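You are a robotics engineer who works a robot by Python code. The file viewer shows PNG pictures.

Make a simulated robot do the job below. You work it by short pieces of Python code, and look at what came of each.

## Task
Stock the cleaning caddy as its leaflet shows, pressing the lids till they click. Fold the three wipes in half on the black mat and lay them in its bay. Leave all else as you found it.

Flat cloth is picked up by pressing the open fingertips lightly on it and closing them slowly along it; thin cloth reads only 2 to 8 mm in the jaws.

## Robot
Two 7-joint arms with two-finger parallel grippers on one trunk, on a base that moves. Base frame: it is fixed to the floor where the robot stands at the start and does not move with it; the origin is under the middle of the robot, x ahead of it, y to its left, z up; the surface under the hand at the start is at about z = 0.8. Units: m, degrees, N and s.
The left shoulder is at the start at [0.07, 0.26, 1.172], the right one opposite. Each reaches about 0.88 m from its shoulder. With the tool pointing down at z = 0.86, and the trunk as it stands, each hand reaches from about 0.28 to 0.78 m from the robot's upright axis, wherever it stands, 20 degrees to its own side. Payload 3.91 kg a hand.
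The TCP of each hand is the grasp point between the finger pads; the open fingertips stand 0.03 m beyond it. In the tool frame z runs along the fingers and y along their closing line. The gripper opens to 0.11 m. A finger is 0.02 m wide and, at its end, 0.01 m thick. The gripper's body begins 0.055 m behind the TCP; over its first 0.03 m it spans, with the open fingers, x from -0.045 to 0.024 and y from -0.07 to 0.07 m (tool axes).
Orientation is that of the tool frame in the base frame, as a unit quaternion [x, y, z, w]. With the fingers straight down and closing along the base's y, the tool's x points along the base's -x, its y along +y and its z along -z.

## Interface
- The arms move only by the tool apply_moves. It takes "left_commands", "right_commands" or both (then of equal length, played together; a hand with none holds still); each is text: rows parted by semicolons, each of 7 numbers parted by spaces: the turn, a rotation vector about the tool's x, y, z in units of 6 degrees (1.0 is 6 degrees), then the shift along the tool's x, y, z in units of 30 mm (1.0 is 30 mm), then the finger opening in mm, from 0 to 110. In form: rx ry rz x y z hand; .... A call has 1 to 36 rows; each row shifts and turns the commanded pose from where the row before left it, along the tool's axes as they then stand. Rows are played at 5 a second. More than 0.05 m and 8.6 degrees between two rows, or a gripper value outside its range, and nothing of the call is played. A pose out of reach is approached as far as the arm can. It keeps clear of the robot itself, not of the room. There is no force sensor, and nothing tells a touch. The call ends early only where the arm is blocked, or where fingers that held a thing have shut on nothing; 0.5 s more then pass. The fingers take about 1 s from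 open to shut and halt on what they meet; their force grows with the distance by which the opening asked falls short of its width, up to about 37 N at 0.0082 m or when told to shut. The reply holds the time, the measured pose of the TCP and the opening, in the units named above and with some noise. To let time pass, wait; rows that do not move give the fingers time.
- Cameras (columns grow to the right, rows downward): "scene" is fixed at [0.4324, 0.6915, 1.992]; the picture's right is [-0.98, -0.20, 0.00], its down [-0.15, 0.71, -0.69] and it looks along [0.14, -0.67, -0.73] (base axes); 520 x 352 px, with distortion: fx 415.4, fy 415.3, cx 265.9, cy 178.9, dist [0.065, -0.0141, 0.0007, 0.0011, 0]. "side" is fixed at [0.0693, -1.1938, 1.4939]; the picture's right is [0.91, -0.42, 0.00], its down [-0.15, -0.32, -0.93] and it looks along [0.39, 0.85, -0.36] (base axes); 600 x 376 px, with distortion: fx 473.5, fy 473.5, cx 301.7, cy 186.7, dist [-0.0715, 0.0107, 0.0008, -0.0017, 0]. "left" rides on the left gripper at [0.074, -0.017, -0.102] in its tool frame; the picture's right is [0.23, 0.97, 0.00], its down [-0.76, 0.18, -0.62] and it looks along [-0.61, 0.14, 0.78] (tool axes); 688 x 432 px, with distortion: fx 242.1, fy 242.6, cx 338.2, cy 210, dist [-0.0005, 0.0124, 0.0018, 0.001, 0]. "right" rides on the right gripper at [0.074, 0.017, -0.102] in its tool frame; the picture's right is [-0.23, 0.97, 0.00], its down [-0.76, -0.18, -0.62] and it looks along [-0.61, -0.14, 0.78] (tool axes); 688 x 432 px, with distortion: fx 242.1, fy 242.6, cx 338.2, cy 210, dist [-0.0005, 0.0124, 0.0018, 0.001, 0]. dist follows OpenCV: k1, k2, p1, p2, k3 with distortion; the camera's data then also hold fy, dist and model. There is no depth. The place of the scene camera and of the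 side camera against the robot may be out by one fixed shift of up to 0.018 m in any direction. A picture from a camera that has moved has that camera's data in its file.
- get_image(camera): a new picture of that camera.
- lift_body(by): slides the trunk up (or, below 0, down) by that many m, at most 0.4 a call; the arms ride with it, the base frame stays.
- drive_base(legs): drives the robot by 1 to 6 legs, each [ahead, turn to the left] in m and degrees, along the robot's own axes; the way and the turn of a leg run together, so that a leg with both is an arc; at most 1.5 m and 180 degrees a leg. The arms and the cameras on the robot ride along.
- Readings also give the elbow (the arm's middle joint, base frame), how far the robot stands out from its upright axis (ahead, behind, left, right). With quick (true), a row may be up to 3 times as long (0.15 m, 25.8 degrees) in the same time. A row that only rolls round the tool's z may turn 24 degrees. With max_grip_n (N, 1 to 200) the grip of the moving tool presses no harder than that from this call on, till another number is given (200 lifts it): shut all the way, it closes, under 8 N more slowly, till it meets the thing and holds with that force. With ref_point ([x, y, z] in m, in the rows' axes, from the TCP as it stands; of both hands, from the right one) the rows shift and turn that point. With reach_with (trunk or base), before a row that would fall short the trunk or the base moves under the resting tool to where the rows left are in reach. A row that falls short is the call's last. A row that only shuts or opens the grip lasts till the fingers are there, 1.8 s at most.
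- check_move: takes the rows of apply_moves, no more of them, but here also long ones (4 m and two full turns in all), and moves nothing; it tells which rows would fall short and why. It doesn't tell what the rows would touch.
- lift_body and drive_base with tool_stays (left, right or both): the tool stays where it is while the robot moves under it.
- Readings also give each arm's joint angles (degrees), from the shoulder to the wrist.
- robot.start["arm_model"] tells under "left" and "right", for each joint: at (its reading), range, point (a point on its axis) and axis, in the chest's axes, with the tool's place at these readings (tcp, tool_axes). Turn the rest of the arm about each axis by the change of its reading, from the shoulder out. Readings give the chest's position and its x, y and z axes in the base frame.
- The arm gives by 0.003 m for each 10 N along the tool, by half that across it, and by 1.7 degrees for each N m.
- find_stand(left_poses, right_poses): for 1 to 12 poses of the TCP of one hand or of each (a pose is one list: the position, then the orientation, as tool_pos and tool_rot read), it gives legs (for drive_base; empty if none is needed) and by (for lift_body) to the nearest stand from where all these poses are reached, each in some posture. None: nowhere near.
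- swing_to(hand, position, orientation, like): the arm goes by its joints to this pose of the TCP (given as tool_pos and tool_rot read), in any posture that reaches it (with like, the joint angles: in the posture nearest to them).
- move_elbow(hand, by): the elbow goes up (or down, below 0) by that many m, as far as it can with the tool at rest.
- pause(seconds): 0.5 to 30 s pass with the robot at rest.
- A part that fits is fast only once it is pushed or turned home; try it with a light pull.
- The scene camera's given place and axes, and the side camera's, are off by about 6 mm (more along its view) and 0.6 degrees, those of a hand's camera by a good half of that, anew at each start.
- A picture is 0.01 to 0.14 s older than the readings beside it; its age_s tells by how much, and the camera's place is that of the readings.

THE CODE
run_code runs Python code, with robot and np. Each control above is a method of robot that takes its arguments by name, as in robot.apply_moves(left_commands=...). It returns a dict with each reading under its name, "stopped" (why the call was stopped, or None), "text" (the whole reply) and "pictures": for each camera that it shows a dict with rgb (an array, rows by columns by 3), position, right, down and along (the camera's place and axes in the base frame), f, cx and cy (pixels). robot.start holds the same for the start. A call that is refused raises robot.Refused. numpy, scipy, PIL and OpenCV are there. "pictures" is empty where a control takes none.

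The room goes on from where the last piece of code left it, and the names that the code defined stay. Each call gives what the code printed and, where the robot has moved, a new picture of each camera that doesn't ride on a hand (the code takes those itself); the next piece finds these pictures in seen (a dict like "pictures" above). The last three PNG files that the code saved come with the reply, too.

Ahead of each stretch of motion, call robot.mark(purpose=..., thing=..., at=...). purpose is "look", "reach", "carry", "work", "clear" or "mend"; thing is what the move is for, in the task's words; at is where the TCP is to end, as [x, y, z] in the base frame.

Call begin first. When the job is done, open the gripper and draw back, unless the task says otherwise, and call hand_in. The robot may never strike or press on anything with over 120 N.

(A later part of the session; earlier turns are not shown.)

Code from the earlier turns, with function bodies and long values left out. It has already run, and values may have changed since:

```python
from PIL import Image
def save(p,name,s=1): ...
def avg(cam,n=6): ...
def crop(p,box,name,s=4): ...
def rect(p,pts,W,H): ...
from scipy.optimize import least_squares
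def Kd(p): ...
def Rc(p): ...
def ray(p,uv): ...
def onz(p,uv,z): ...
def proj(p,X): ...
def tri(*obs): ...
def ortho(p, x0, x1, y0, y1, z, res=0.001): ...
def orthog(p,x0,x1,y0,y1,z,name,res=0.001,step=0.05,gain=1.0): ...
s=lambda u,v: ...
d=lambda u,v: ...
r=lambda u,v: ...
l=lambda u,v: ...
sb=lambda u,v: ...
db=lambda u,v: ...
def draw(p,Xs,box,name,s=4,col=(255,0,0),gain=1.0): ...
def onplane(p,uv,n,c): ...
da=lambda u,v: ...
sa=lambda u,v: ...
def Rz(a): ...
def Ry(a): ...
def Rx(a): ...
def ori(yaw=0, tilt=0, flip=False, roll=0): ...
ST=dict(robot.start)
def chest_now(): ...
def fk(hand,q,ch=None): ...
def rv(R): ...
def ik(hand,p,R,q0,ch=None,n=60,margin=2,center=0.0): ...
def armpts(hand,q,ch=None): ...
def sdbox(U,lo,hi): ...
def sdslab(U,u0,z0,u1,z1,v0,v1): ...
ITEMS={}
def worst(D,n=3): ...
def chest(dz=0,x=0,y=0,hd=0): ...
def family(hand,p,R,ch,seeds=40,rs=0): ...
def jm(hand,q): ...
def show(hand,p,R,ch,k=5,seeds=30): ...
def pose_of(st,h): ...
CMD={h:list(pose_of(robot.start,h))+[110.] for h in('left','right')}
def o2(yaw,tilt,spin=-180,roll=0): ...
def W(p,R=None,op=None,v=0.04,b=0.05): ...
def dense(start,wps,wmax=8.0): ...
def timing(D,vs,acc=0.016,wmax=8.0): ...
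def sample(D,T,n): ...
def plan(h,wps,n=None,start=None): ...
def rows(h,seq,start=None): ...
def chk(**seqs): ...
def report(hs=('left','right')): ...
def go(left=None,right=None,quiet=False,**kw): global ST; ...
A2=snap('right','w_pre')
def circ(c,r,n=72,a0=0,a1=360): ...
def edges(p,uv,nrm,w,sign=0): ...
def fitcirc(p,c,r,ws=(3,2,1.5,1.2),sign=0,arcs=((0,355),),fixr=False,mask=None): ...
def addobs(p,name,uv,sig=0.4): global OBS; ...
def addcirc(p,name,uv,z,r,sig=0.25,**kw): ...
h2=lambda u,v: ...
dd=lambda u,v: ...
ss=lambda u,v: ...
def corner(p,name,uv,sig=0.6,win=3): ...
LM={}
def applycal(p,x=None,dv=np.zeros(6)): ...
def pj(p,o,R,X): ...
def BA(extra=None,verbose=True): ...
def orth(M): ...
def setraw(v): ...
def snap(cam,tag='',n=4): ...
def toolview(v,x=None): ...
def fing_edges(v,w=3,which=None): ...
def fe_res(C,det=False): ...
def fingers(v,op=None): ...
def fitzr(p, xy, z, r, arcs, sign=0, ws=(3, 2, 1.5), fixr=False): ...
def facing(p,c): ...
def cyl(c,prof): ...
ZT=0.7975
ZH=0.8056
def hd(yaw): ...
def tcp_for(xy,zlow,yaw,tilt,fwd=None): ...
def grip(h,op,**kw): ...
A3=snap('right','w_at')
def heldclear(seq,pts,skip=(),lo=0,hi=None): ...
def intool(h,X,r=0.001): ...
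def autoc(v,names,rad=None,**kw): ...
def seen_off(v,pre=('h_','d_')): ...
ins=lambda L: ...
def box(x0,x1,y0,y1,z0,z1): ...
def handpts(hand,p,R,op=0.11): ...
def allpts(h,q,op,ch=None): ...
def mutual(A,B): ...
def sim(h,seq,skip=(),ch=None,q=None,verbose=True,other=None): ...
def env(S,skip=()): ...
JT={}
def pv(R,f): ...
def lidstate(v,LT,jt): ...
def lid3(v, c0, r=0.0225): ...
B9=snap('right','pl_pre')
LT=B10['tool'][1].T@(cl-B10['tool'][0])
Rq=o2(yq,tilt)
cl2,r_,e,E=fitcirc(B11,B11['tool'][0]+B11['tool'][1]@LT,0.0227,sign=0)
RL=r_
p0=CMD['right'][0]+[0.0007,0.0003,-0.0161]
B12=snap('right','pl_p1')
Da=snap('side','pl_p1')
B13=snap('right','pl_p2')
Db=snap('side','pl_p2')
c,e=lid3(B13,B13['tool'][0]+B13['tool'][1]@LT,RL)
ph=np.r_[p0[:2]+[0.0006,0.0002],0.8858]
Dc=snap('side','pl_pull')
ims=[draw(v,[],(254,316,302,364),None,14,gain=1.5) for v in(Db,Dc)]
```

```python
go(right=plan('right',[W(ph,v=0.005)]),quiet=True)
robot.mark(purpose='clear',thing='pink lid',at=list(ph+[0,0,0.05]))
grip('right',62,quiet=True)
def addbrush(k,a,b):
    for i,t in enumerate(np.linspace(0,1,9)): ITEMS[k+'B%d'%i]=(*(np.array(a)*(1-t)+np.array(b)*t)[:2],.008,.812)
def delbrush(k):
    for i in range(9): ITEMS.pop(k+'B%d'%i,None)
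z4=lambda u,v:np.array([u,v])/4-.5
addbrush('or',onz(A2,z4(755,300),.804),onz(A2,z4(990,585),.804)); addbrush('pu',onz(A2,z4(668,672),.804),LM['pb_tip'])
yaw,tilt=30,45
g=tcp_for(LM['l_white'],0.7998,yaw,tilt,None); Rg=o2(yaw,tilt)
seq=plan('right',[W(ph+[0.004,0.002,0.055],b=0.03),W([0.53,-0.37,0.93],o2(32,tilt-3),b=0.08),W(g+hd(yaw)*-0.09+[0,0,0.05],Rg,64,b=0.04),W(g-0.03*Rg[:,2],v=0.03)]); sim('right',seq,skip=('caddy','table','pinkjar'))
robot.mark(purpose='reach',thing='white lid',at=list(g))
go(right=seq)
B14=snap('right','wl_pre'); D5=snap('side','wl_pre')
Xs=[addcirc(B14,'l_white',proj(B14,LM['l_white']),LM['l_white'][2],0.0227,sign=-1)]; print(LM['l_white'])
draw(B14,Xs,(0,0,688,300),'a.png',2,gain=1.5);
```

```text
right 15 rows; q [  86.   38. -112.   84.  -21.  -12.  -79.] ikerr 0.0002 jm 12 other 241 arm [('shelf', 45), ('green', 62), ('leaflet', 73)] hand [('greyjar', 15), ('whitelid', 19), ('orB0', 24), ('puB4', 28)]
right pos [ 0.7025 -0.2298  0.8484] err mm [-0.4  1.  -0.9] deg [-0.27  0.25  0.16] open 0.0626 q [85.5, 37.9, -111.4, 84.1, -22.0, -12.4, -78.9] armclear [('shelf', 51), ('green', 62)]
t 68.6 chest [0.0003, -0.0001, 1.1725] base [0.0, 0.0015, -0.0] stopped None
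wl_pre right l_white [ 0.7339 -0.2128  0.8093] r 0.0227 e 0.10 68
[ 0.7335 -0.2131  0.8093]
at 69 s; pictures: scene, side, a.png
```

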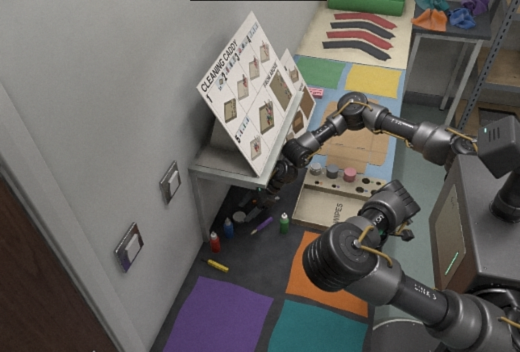

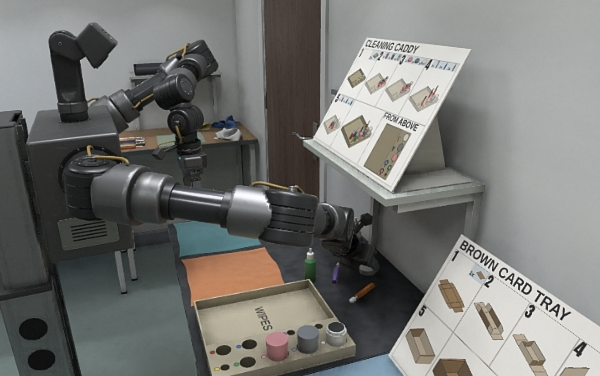

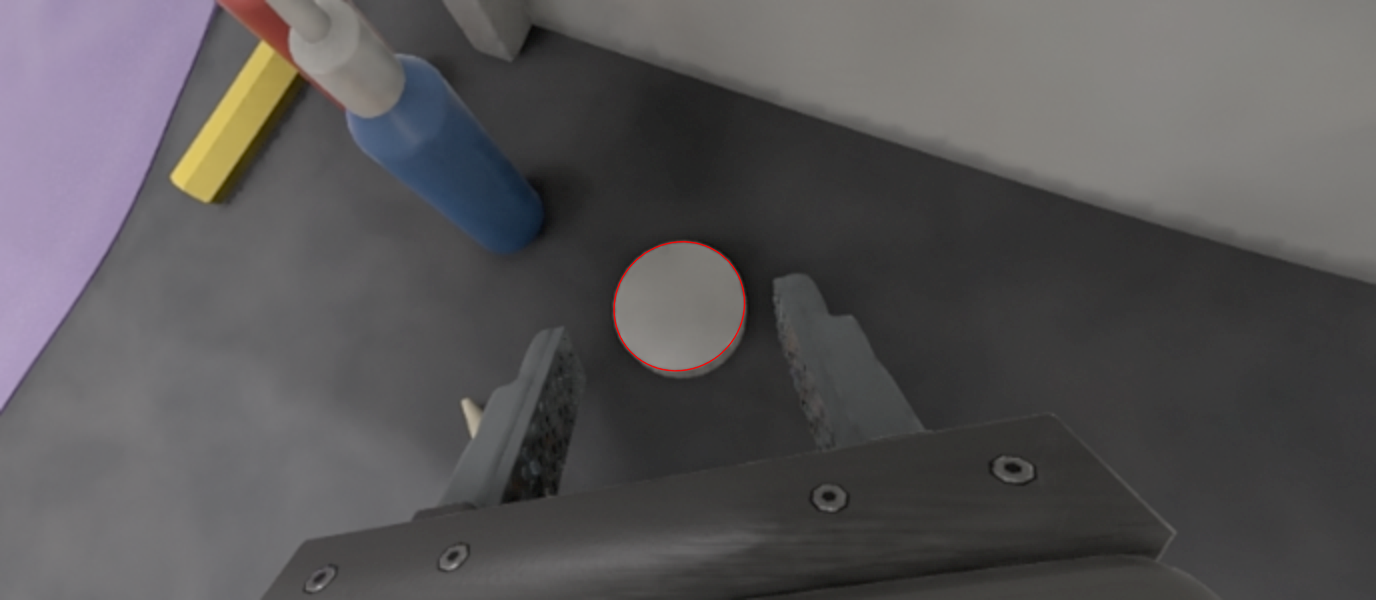

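```python
err=np.array(ST['right_tool_pos'])-CMD['right'][0]
g=tcp_for([0.7338,-0.2129],0.7994,yaw,tilt,None)-err*0.8
go(right=plan('right',[W(g,v=0.012)]))
grip('right',0,max_grip_n=37)
B15=snap('right','wl_grip')
cl,r_,e,E=fitcirc(B15,LM['l_white'],0.0227,sign=-1); LT=B15['tool'][1].T@(cl-B15['tool'][0]); print(cl,r_,e,LT)
draw(B15,[circ(cl,r_)],(200,80,480,260),'a.png',4,gain=1.4)
del ITEMS['whitelid']
yq=15; Rq=o2(yq,tilt); top=JT['white']+[0,0,0.018]; ab=top-Rq@LT
JP=intool('right',circ(np.r_[cl[:2],ZT],0.0227,16))
seq=plan('right',[W(g+[-0.015,-0.01,0.028],b=0.025),W([0.60,-0.33,0.92],o2(26,tilt),b=0.1),W(ab+[0.006,0.006,0.03],Rq,b=0.022),W(ab,v=0.015)])
sim('right',[(a,b,45) for a,b,_ in seq],skip=('table',)); heldclear(seq,JP,('table',)); chk(right=seq)
```

```text
right pos [ 0.7212 -0.2197  0.8286] err mm [-0.7  1.1  0.2] deg [-0.27  0.25  0.16] open 0.0626 q [83.0, 34.0, -111.3, 77.2, -20.3, -10.1, -80.2] armclear [('green', 56), ('shelf', 61)]
t 69.7 chest [0.0002, -0.0002, 1.1725] base [0.0, 0.0015, -0.0] stopped None
right pos [ 0.7217 -0.22    0.8282] err mm [-0.2  0.8 -0.2] deg [-0.27  0.25  0.16] open 0.0441 q [82.9, 34.0, -111.2, 76.9, -20.3, -9.9, -80.2] armclear [('green', 58), ('shelf', 62)]
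t 70.8 chest [0.0001, -0.0001, 1.1725] base [0.0, 0.0015, -0.0] stopped None
[ 0.7336 -0.213   0.8093] 0.02295185141061706 0.23239157111351394 [-0.0035 -0.0001  0.0232]
right 13 rows; q [  96.   90. -116.  121.  -27.  -17.  -87.] ikerr 0.0002 jm 22 other 241 arm [('shelf', 34), ('green', 60), ('leaflet', 63)] hand [('whitejar', 8), ('greyjar', 31), ('orB0', 34), ('orB1', 37)]
held [('whitejar', 4), ('greyjar', 18), ('orB0', 32), ('orB1', 33)]
right every row is in reach
at 71 s; pictures: scene, side, a.png
```

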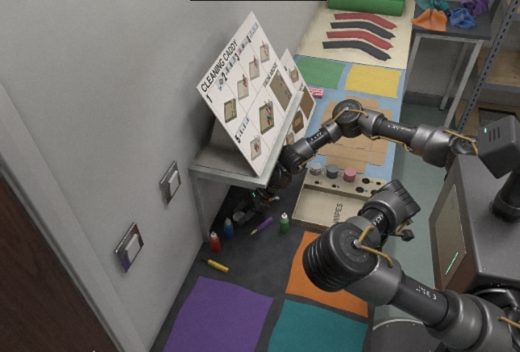

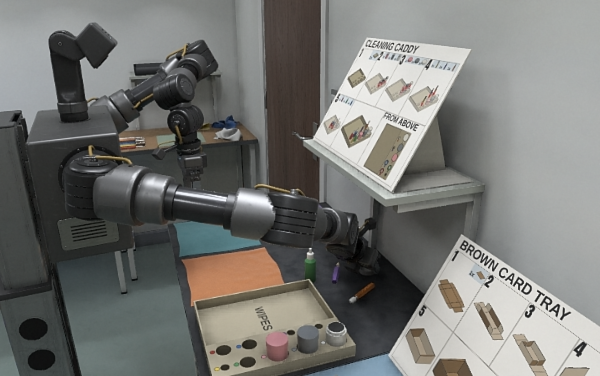

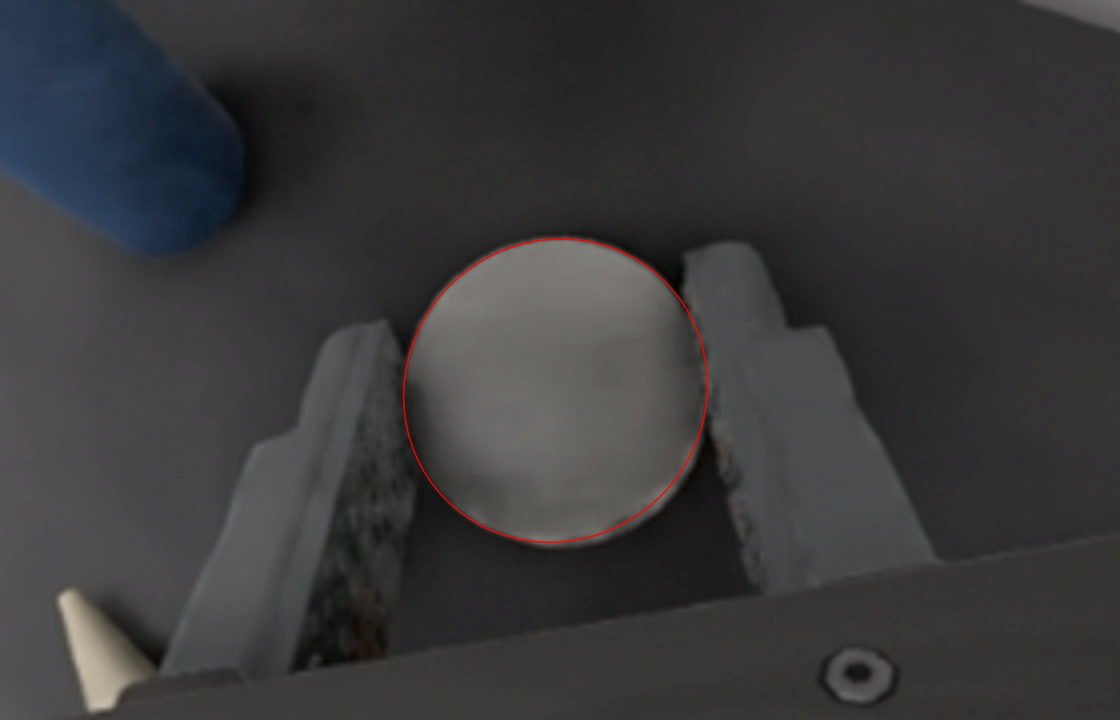

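```python
robot.mark(purpose='carry',thing='white lid',at=list(ab-[0,0,0.016]))
go(right=seq)
B16=snap('right','wl_above'); D2=snap('side','wl_above'); S4=snap('scene','wl_above')
cl2,r_,e,E=fitcirc(B16,B16['tool'][0]+B16['tool'][1]@LT,0.0227,sign=0); print('lid-jar',cl2-JT['white'],r_,e,B16['tool'][1].T@(cl2-B16['tool'][0])); RL=r_
draw(B16,[circ(cl2,r_),circ(LM['h_orange'],.009),circ(LM['d_orange'],.0057),circ(LM['d_white'],.0057),LM['cc2'],LM['cc1']],(150,0,550,280),'a.png',3.5)
draw(D2,cyl(JT['white'],[(ZH+.058,.0195)]),(312,300,360,348),'b.png',17.5,gain=1.3);
```

```text
right pos [ 0.4763 -0.4747  0.9005] err mm [-0.6 -0.2  0.1] deg [-0.13 -0.12  0.37] open 0.0441 q [95.2, 89.8, -115.2, 120.8, -26.7, -17.2, -87.3] armclear [('pinkjar', 94), ('greyjar', 96)]
t 73.9 chest [0.0, -0.0002, 1.1719] base [0.0, 0.0015, -0.0] stopped None
lid-jar [-0.0002  0.0001  0.0181] 0.022501995180421185 0.22674832832879954 [-0.0032 -0.0002  0.0235]
at 74 s; pictures: scene, side, a.png, b.png
```

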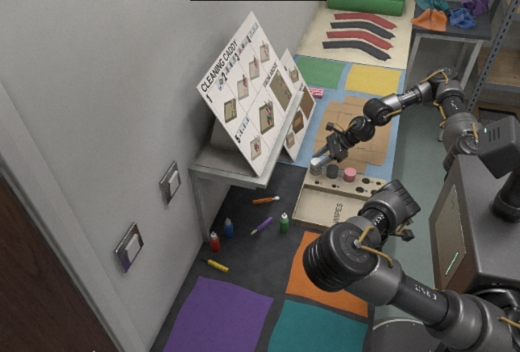

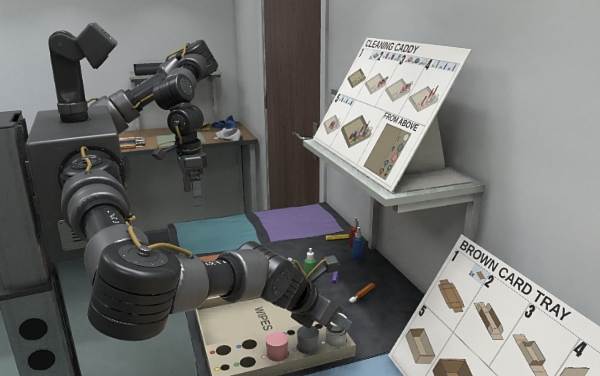

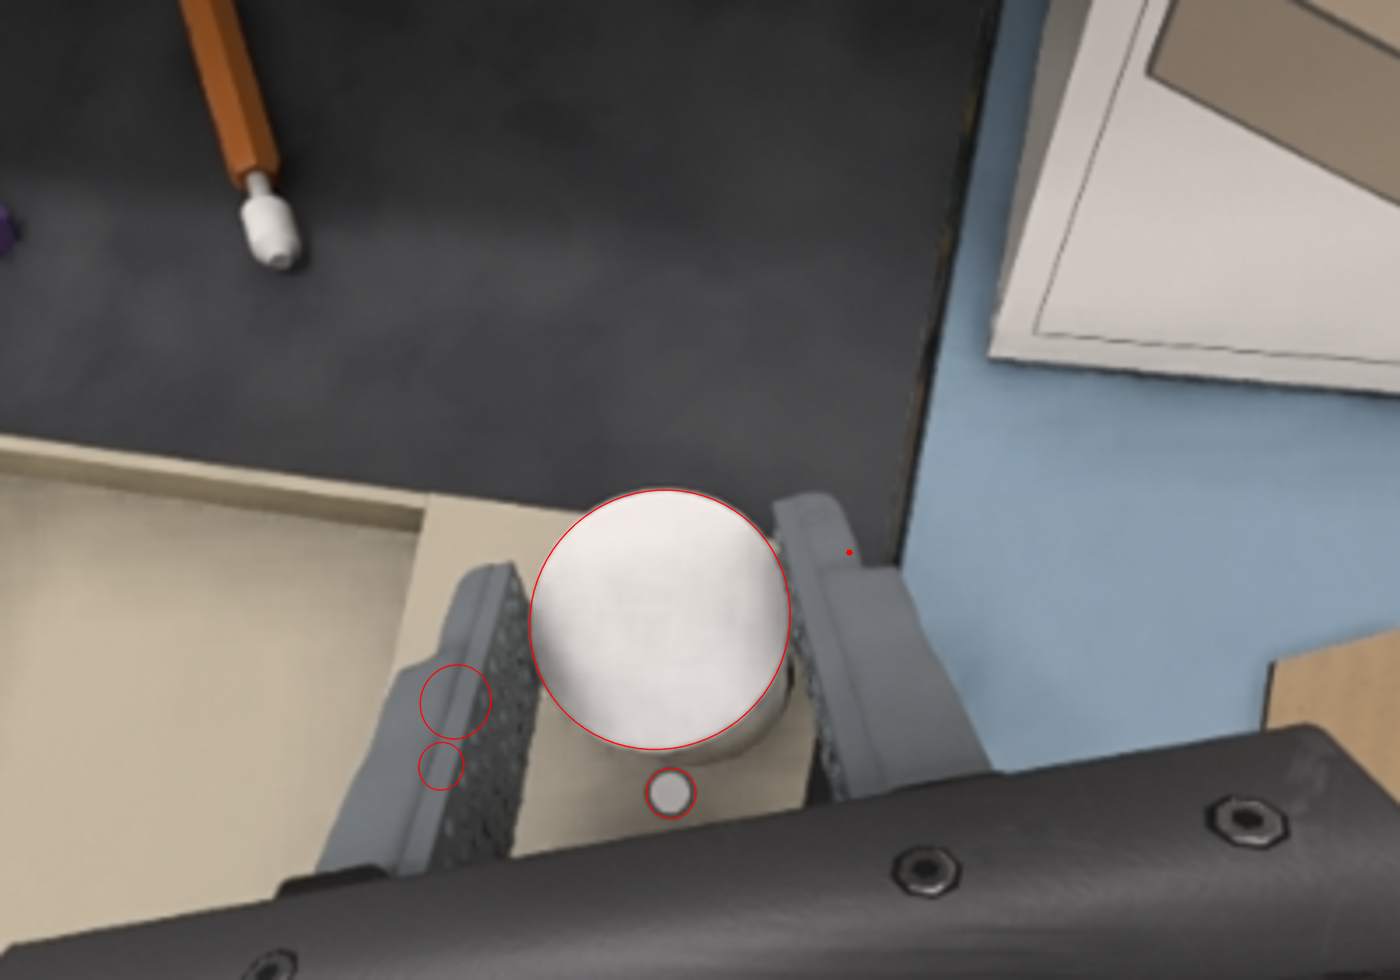

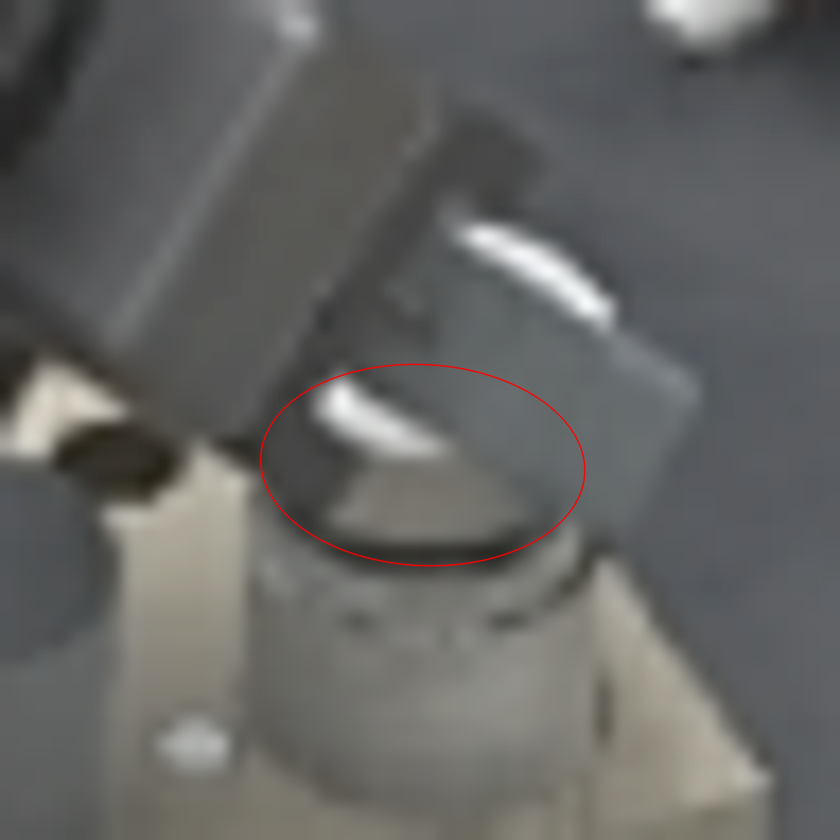

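```python
robot.mark(purpose='work',thing='white lid',at=list(CMD['right'][0]-[0,0,0.016]))
p0=CMD['right'][0]+[0.0,0.0,-0.0161]
go(right=plan('right',[W(p0+[0,0,0.009],v=0.006,b=0.002),W(p0+pv(Rq,5),v=0.004)]))
B17=snap('right','wl_p1'); Da=snap('side','wl_p1')
c,e=lid3(B17,B17['tool'][0]+B17['tool'][1]@LT,RL); print(c,B17['tool'][1].T@(c-B17['tool'][0]),e)
if c[2]<0.8675:
    go(right=plan('right',[W(p0+pv(Rq,53)*[0.8,0.8,1],v=0.005)]))
    B18=snap('right','wl_p2')
    c,e=lid3(B18,B18['tool'][0]+B18['tool'][1]@LT,RL); print(c,B18['tool'][1].T@(c-B18['tool'][0]),e)
Db=snap('side','wl_p2')
ims=[draw(v,[],(312,300,360,348),None,14,gain=1.2) for v in(Da,Db)]; Image.fromarray(np.hstack(ims)).save('a.png')
```

```text
right pos [ 0.4767 -0.474   0.8855] err mm [-0.6  0.4  2.3] deg [-0.1  -0.33  0.36] open 0.0441 q [92.7, 88.8, -116.7, 119.7, -22.3, -17.7, -89.1] armclear [('pinkjar', 79), ('greyjar', 81)]
t 75.1 chest [-0.0005, 0.0002, 1.172] base [0.0, 0.0015, -0.0] stopped None
[ 0.4906 -0.47    0.8666] [-0.0032 -0.0002  0.0235] 0.2212134921497279
right pos [ 0.479  -0.4731  0.8845] err mm [-1.   0.6 12.1] deg [ 0.19 -1.54  0.04] open 0.0441 q [91.5, 88.4, -117.1, 119.1, -19.5, -17.9, -89.9] armclear [('pinkjar', 76), ('greyjar', 78)]
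t 76.1 chest [-0.0026, 0.0016, 1.172] base [0.0, 0.0015, -0.0] stopped None
[ 0.4933 -0.469   0.8657] [-0.0034 -0.0004  0.0237] 0.1815569969410396
at 76 s; pictures: scene, side, a.png
```

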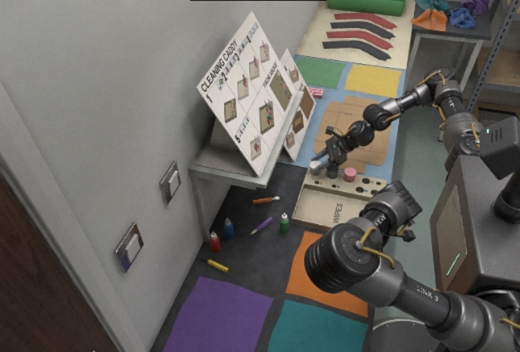

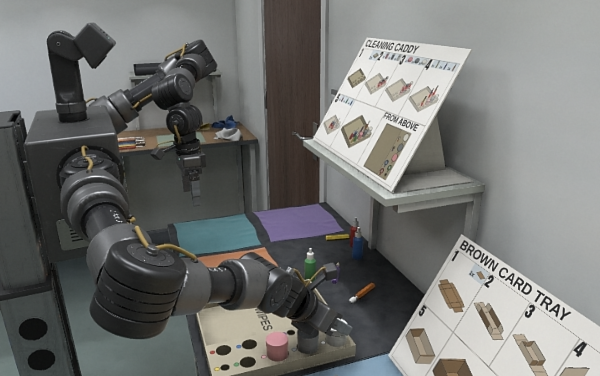

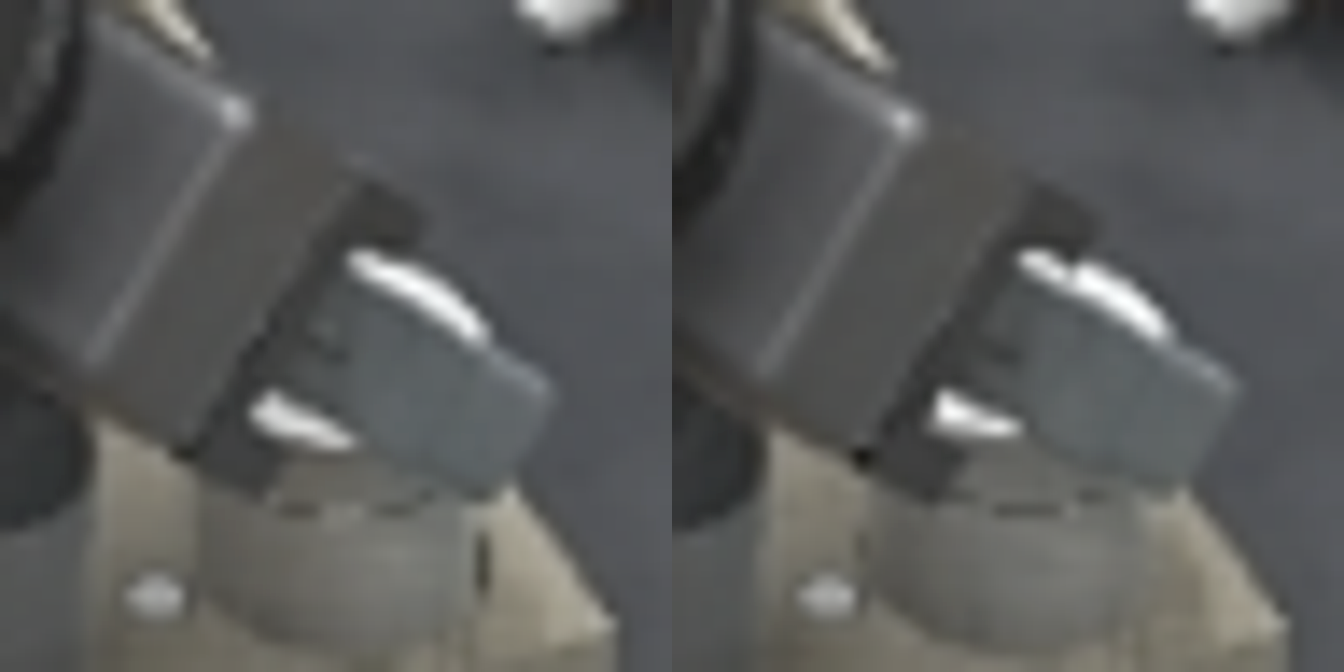

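```python
def fitdisc(v,c0,r,n0=(0,0)):
    c,r_,e,E=fitcirc(v,c0,r,sign=0,ws=(3,2,1.5,1.2)); V=ray(v,E); o=v['position']
    def f(x):
        n=np.array([x[3],x[4],1.]); t=((x[:3]-o)@n)/(V@n); Y=o+V*t[:,None]
        return (np.linalg.norm(Y-x[:3],axis=1)-r)*2000
    sol=least_squares(f,np.r_[c,n0],loss='cauchy',f_scale=.3,x_scale=[.001]*3+[.05]*2)
    return sol.x[:3],np.degrees(sol.x[3:]).round(1),round(float(np.median(np.abs(sol.fun))),2)
for v in(B16,B17,B18): print(v['tag'],fitdisc(v,v['tool'][0]+v['tool'][1]@LT,0.0225))
S5=snap('scene','wl_p2',8)
ims=[draw(v,[circ(LM['d_white'],.0057)],(270,120,410,250),None,5.5) for v in(B17,B18)]; Image.fromarray(np.hstack(ims)).save('a.png')
ims=[draw(v,[],(298,148,346,196),None,14,gain=1.2) for v in(S4,S5)]; Image.fromarray(np.hstack(ims)).save('b.png')
```

```text
wl_above (array([ 0.49  , -0.4705,  0.881 ]), array([-3.4,  1.4]), 0.16)
wl_p1 (array([ 0.4905, -0.4697,  0.8658]), array([-4.1,  1.4]), 0.16)
wl_p2 (array([ 0.4932, -0.4689,  0.8654]), array([-1.8,  1.4]), 0.17)
at 76 s; pictures: a.png, b.png
```

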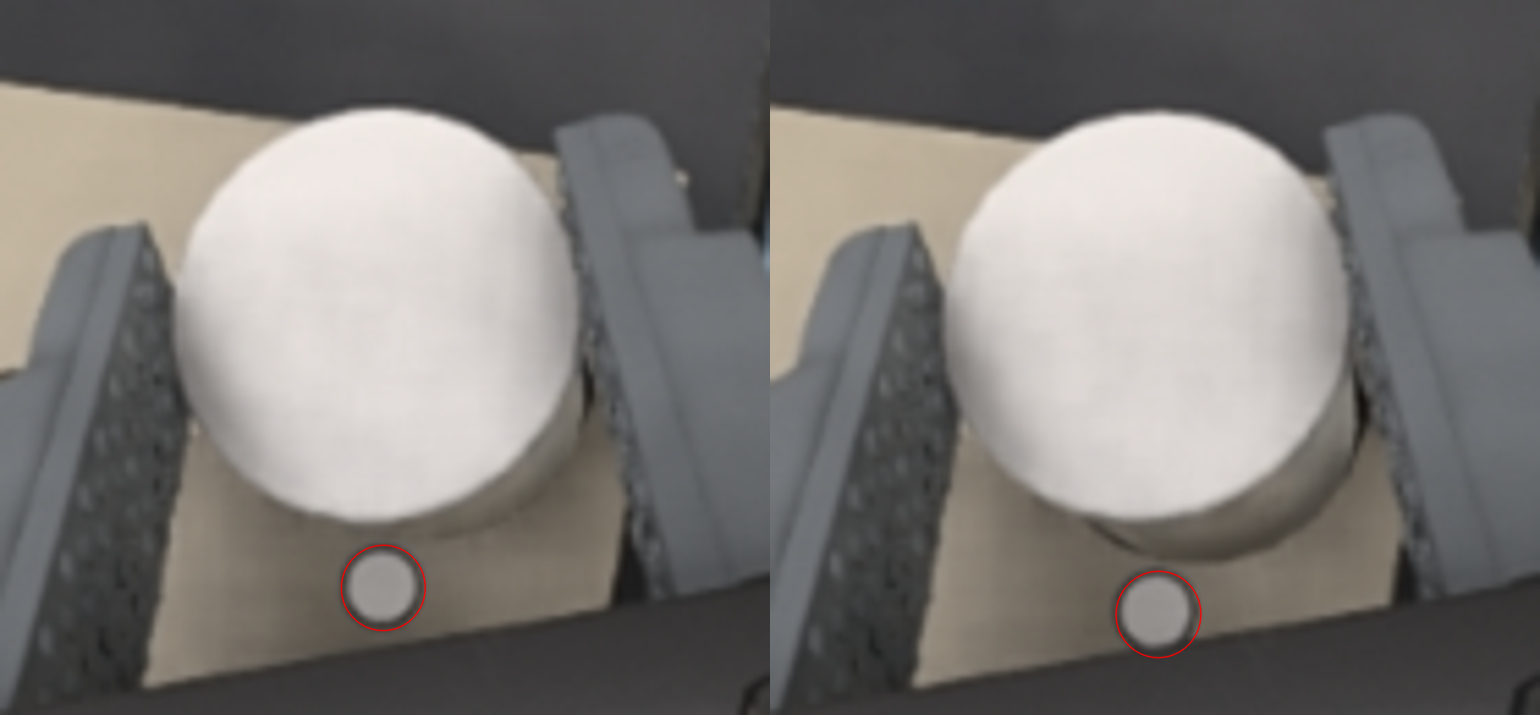

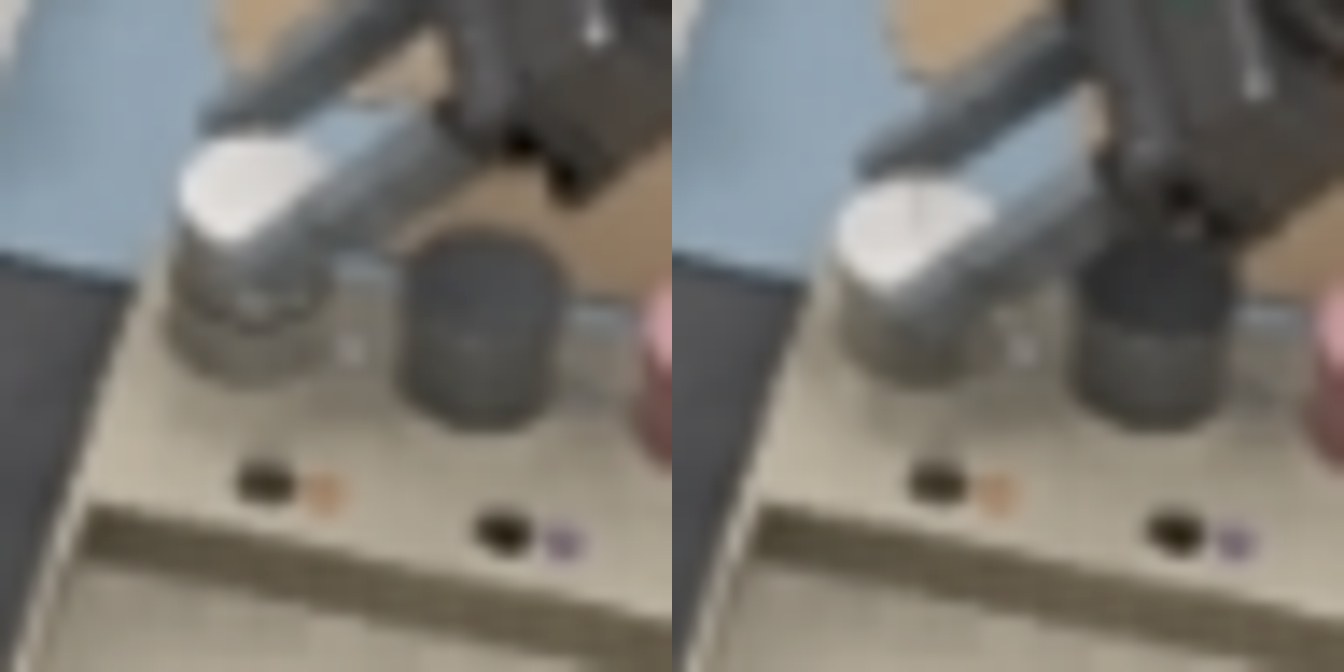

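```python
p,R,_=CMD['right']
go(right=plan('right',[W(p+[-0.0022,-0.0008,-0.0042],Rz(15)@Ry(1.5)@Rz(-15)@R,v=0.003)]))
B19=snap('right','wl_p3'); Dc=snap('side','wl_p3'); S6=snap('scene','wl_p3',8)
print(fitdisc(B19,B19['tool'][0]+B19['tool'][1]@LT,0.0225), lid3(B19,B19['tool'][0]+B19['tool'][1]@LT,RL))
ims=[draw(v,[],(312,300,360,348),None,14,gain=1.2) for v in(Db,Dc)]; Image.fromarray(np.hstack(ims)).save('a.png')
ims=[draw(v,[circ(LM['d_white'],.0057)],(270,120,410,250),None,5.5) for v in(B18,B19)]; Image.fromarray(np.hstack(ims)).save('b.png')
```

```text
right pos [ 0.4783 -0.4732  0.8831] err mm [ 0.5  1.3 14.9] deg [ 0.3  -1.89 -0.26] open 0.0441 q [91.7, 88.1, -116.7, 119.0, -21.2, -18.0, -88.9] armclear [('pinkjar', 77), ('greyjar', 78)]
t 76.9 chest [-0.0026, 0.0021, 1.172] base [0.0, 0.0015, -0.0] stopped None
(array([ 0.492 , -0.4691,  0.8646]), array([-2.5,  1.5]), 0.15) (array([ 0.4921, -0.4693,  0.865 ]), 0.1914405263107901)
at 77 s; pictures: scene, side, a.png, b.png
```

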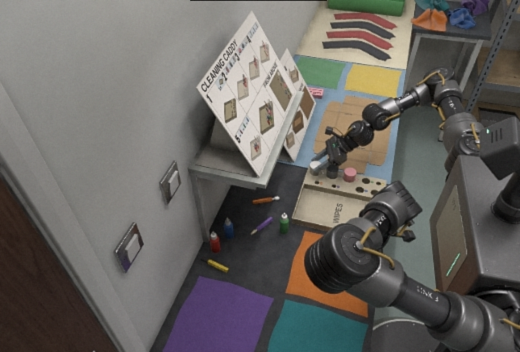

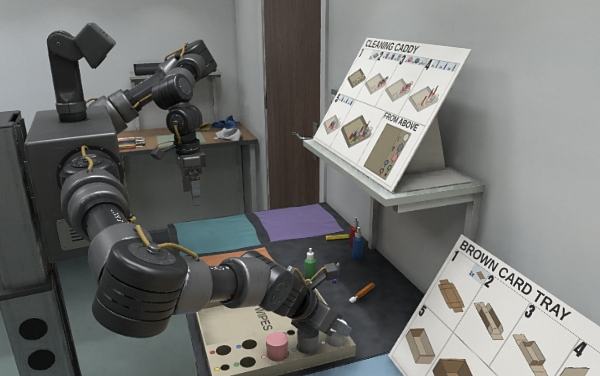

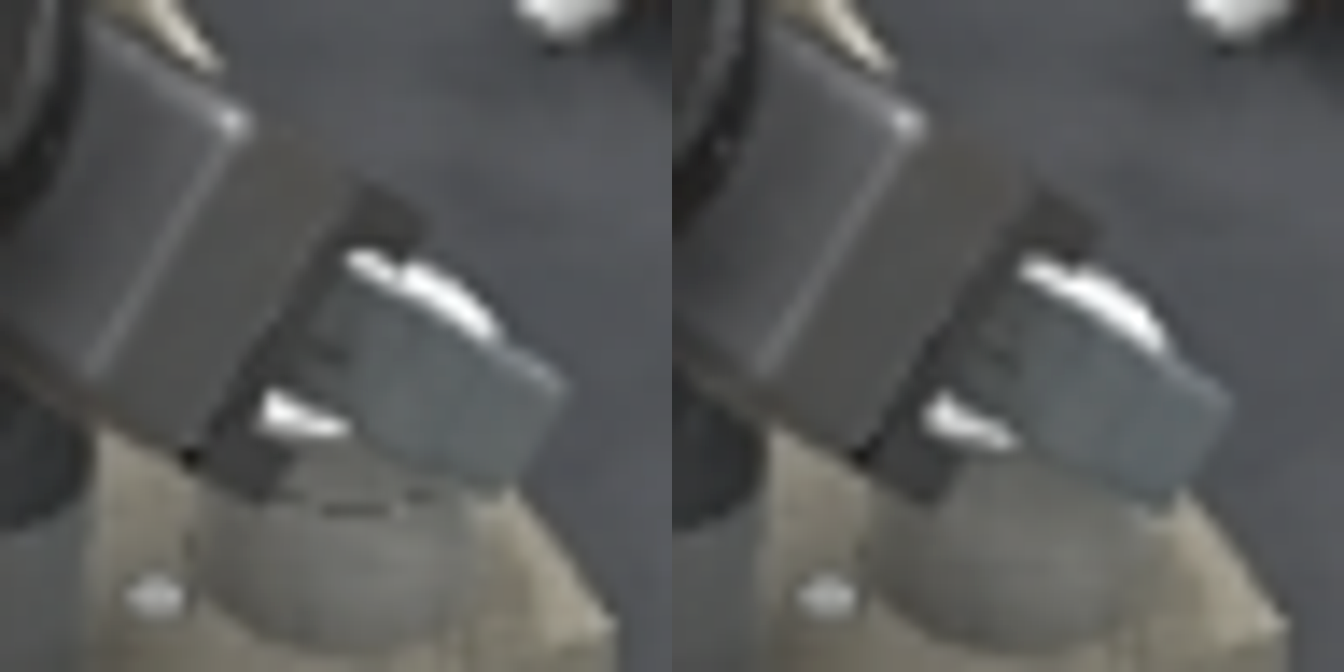

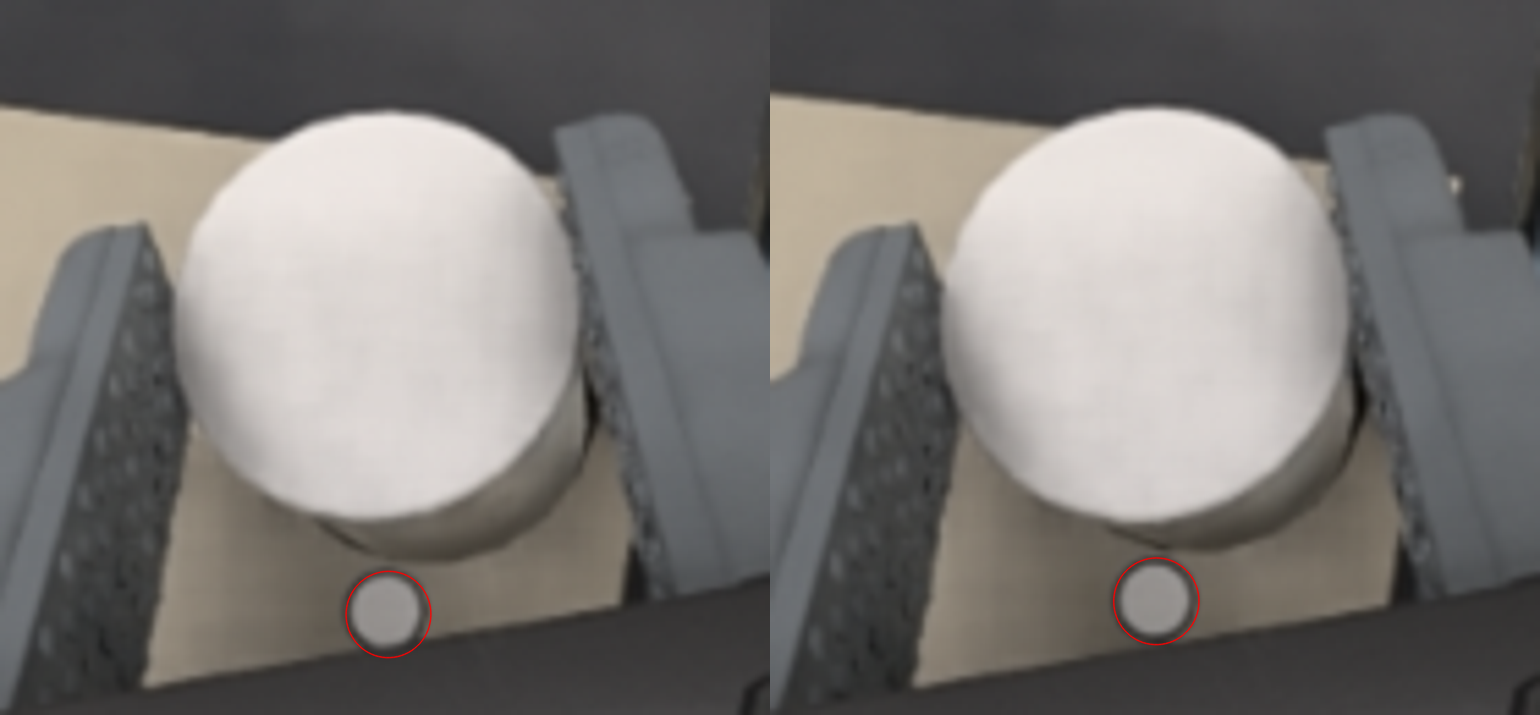

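```python
pm,Rm=pose_of(ST,'right')
ph=pm+[-0.0003,-0.0008,0.0005]
go(right=plan('right',[W(ph+[0,0,0.005],Rq,v=0.008)]))
Dd=snap('side','wl_pull'); S7=snap('scene','wl_pull',8)
ims=[draw(v,[],(312,300,360,348),None,14,gain=1.2) for v in(Dc,Dd)]; Image.fromarray(np.hstack(ims)).save('a.png')
# brushes: fit their axes from the hand pictures
draw(A3,[],(0,80,260,260),'b.png',5,gain=1.4); draw(B9,[],(480,90,688,240),'c.png',6,gain=1.4);
```

```text
right pos [ 0.4777 -0.4735  0.8888] err mm [-0.3  0.5  0.2] deg [-0.02  0.04  0.05] open 0.0441 q [92.4, 88.8, -115.2, 120.0, -23.9, -17.9, -87.9] armclear [('pinkjar', 83), ('greyjar', 84)]
t 77.9 chest [0.0, -0.0001, 1.1717] base [0.0, 0.0015, -0.0] stopped None
at 78 s; pictures: scene, side, a.png, b.png, c.png
```

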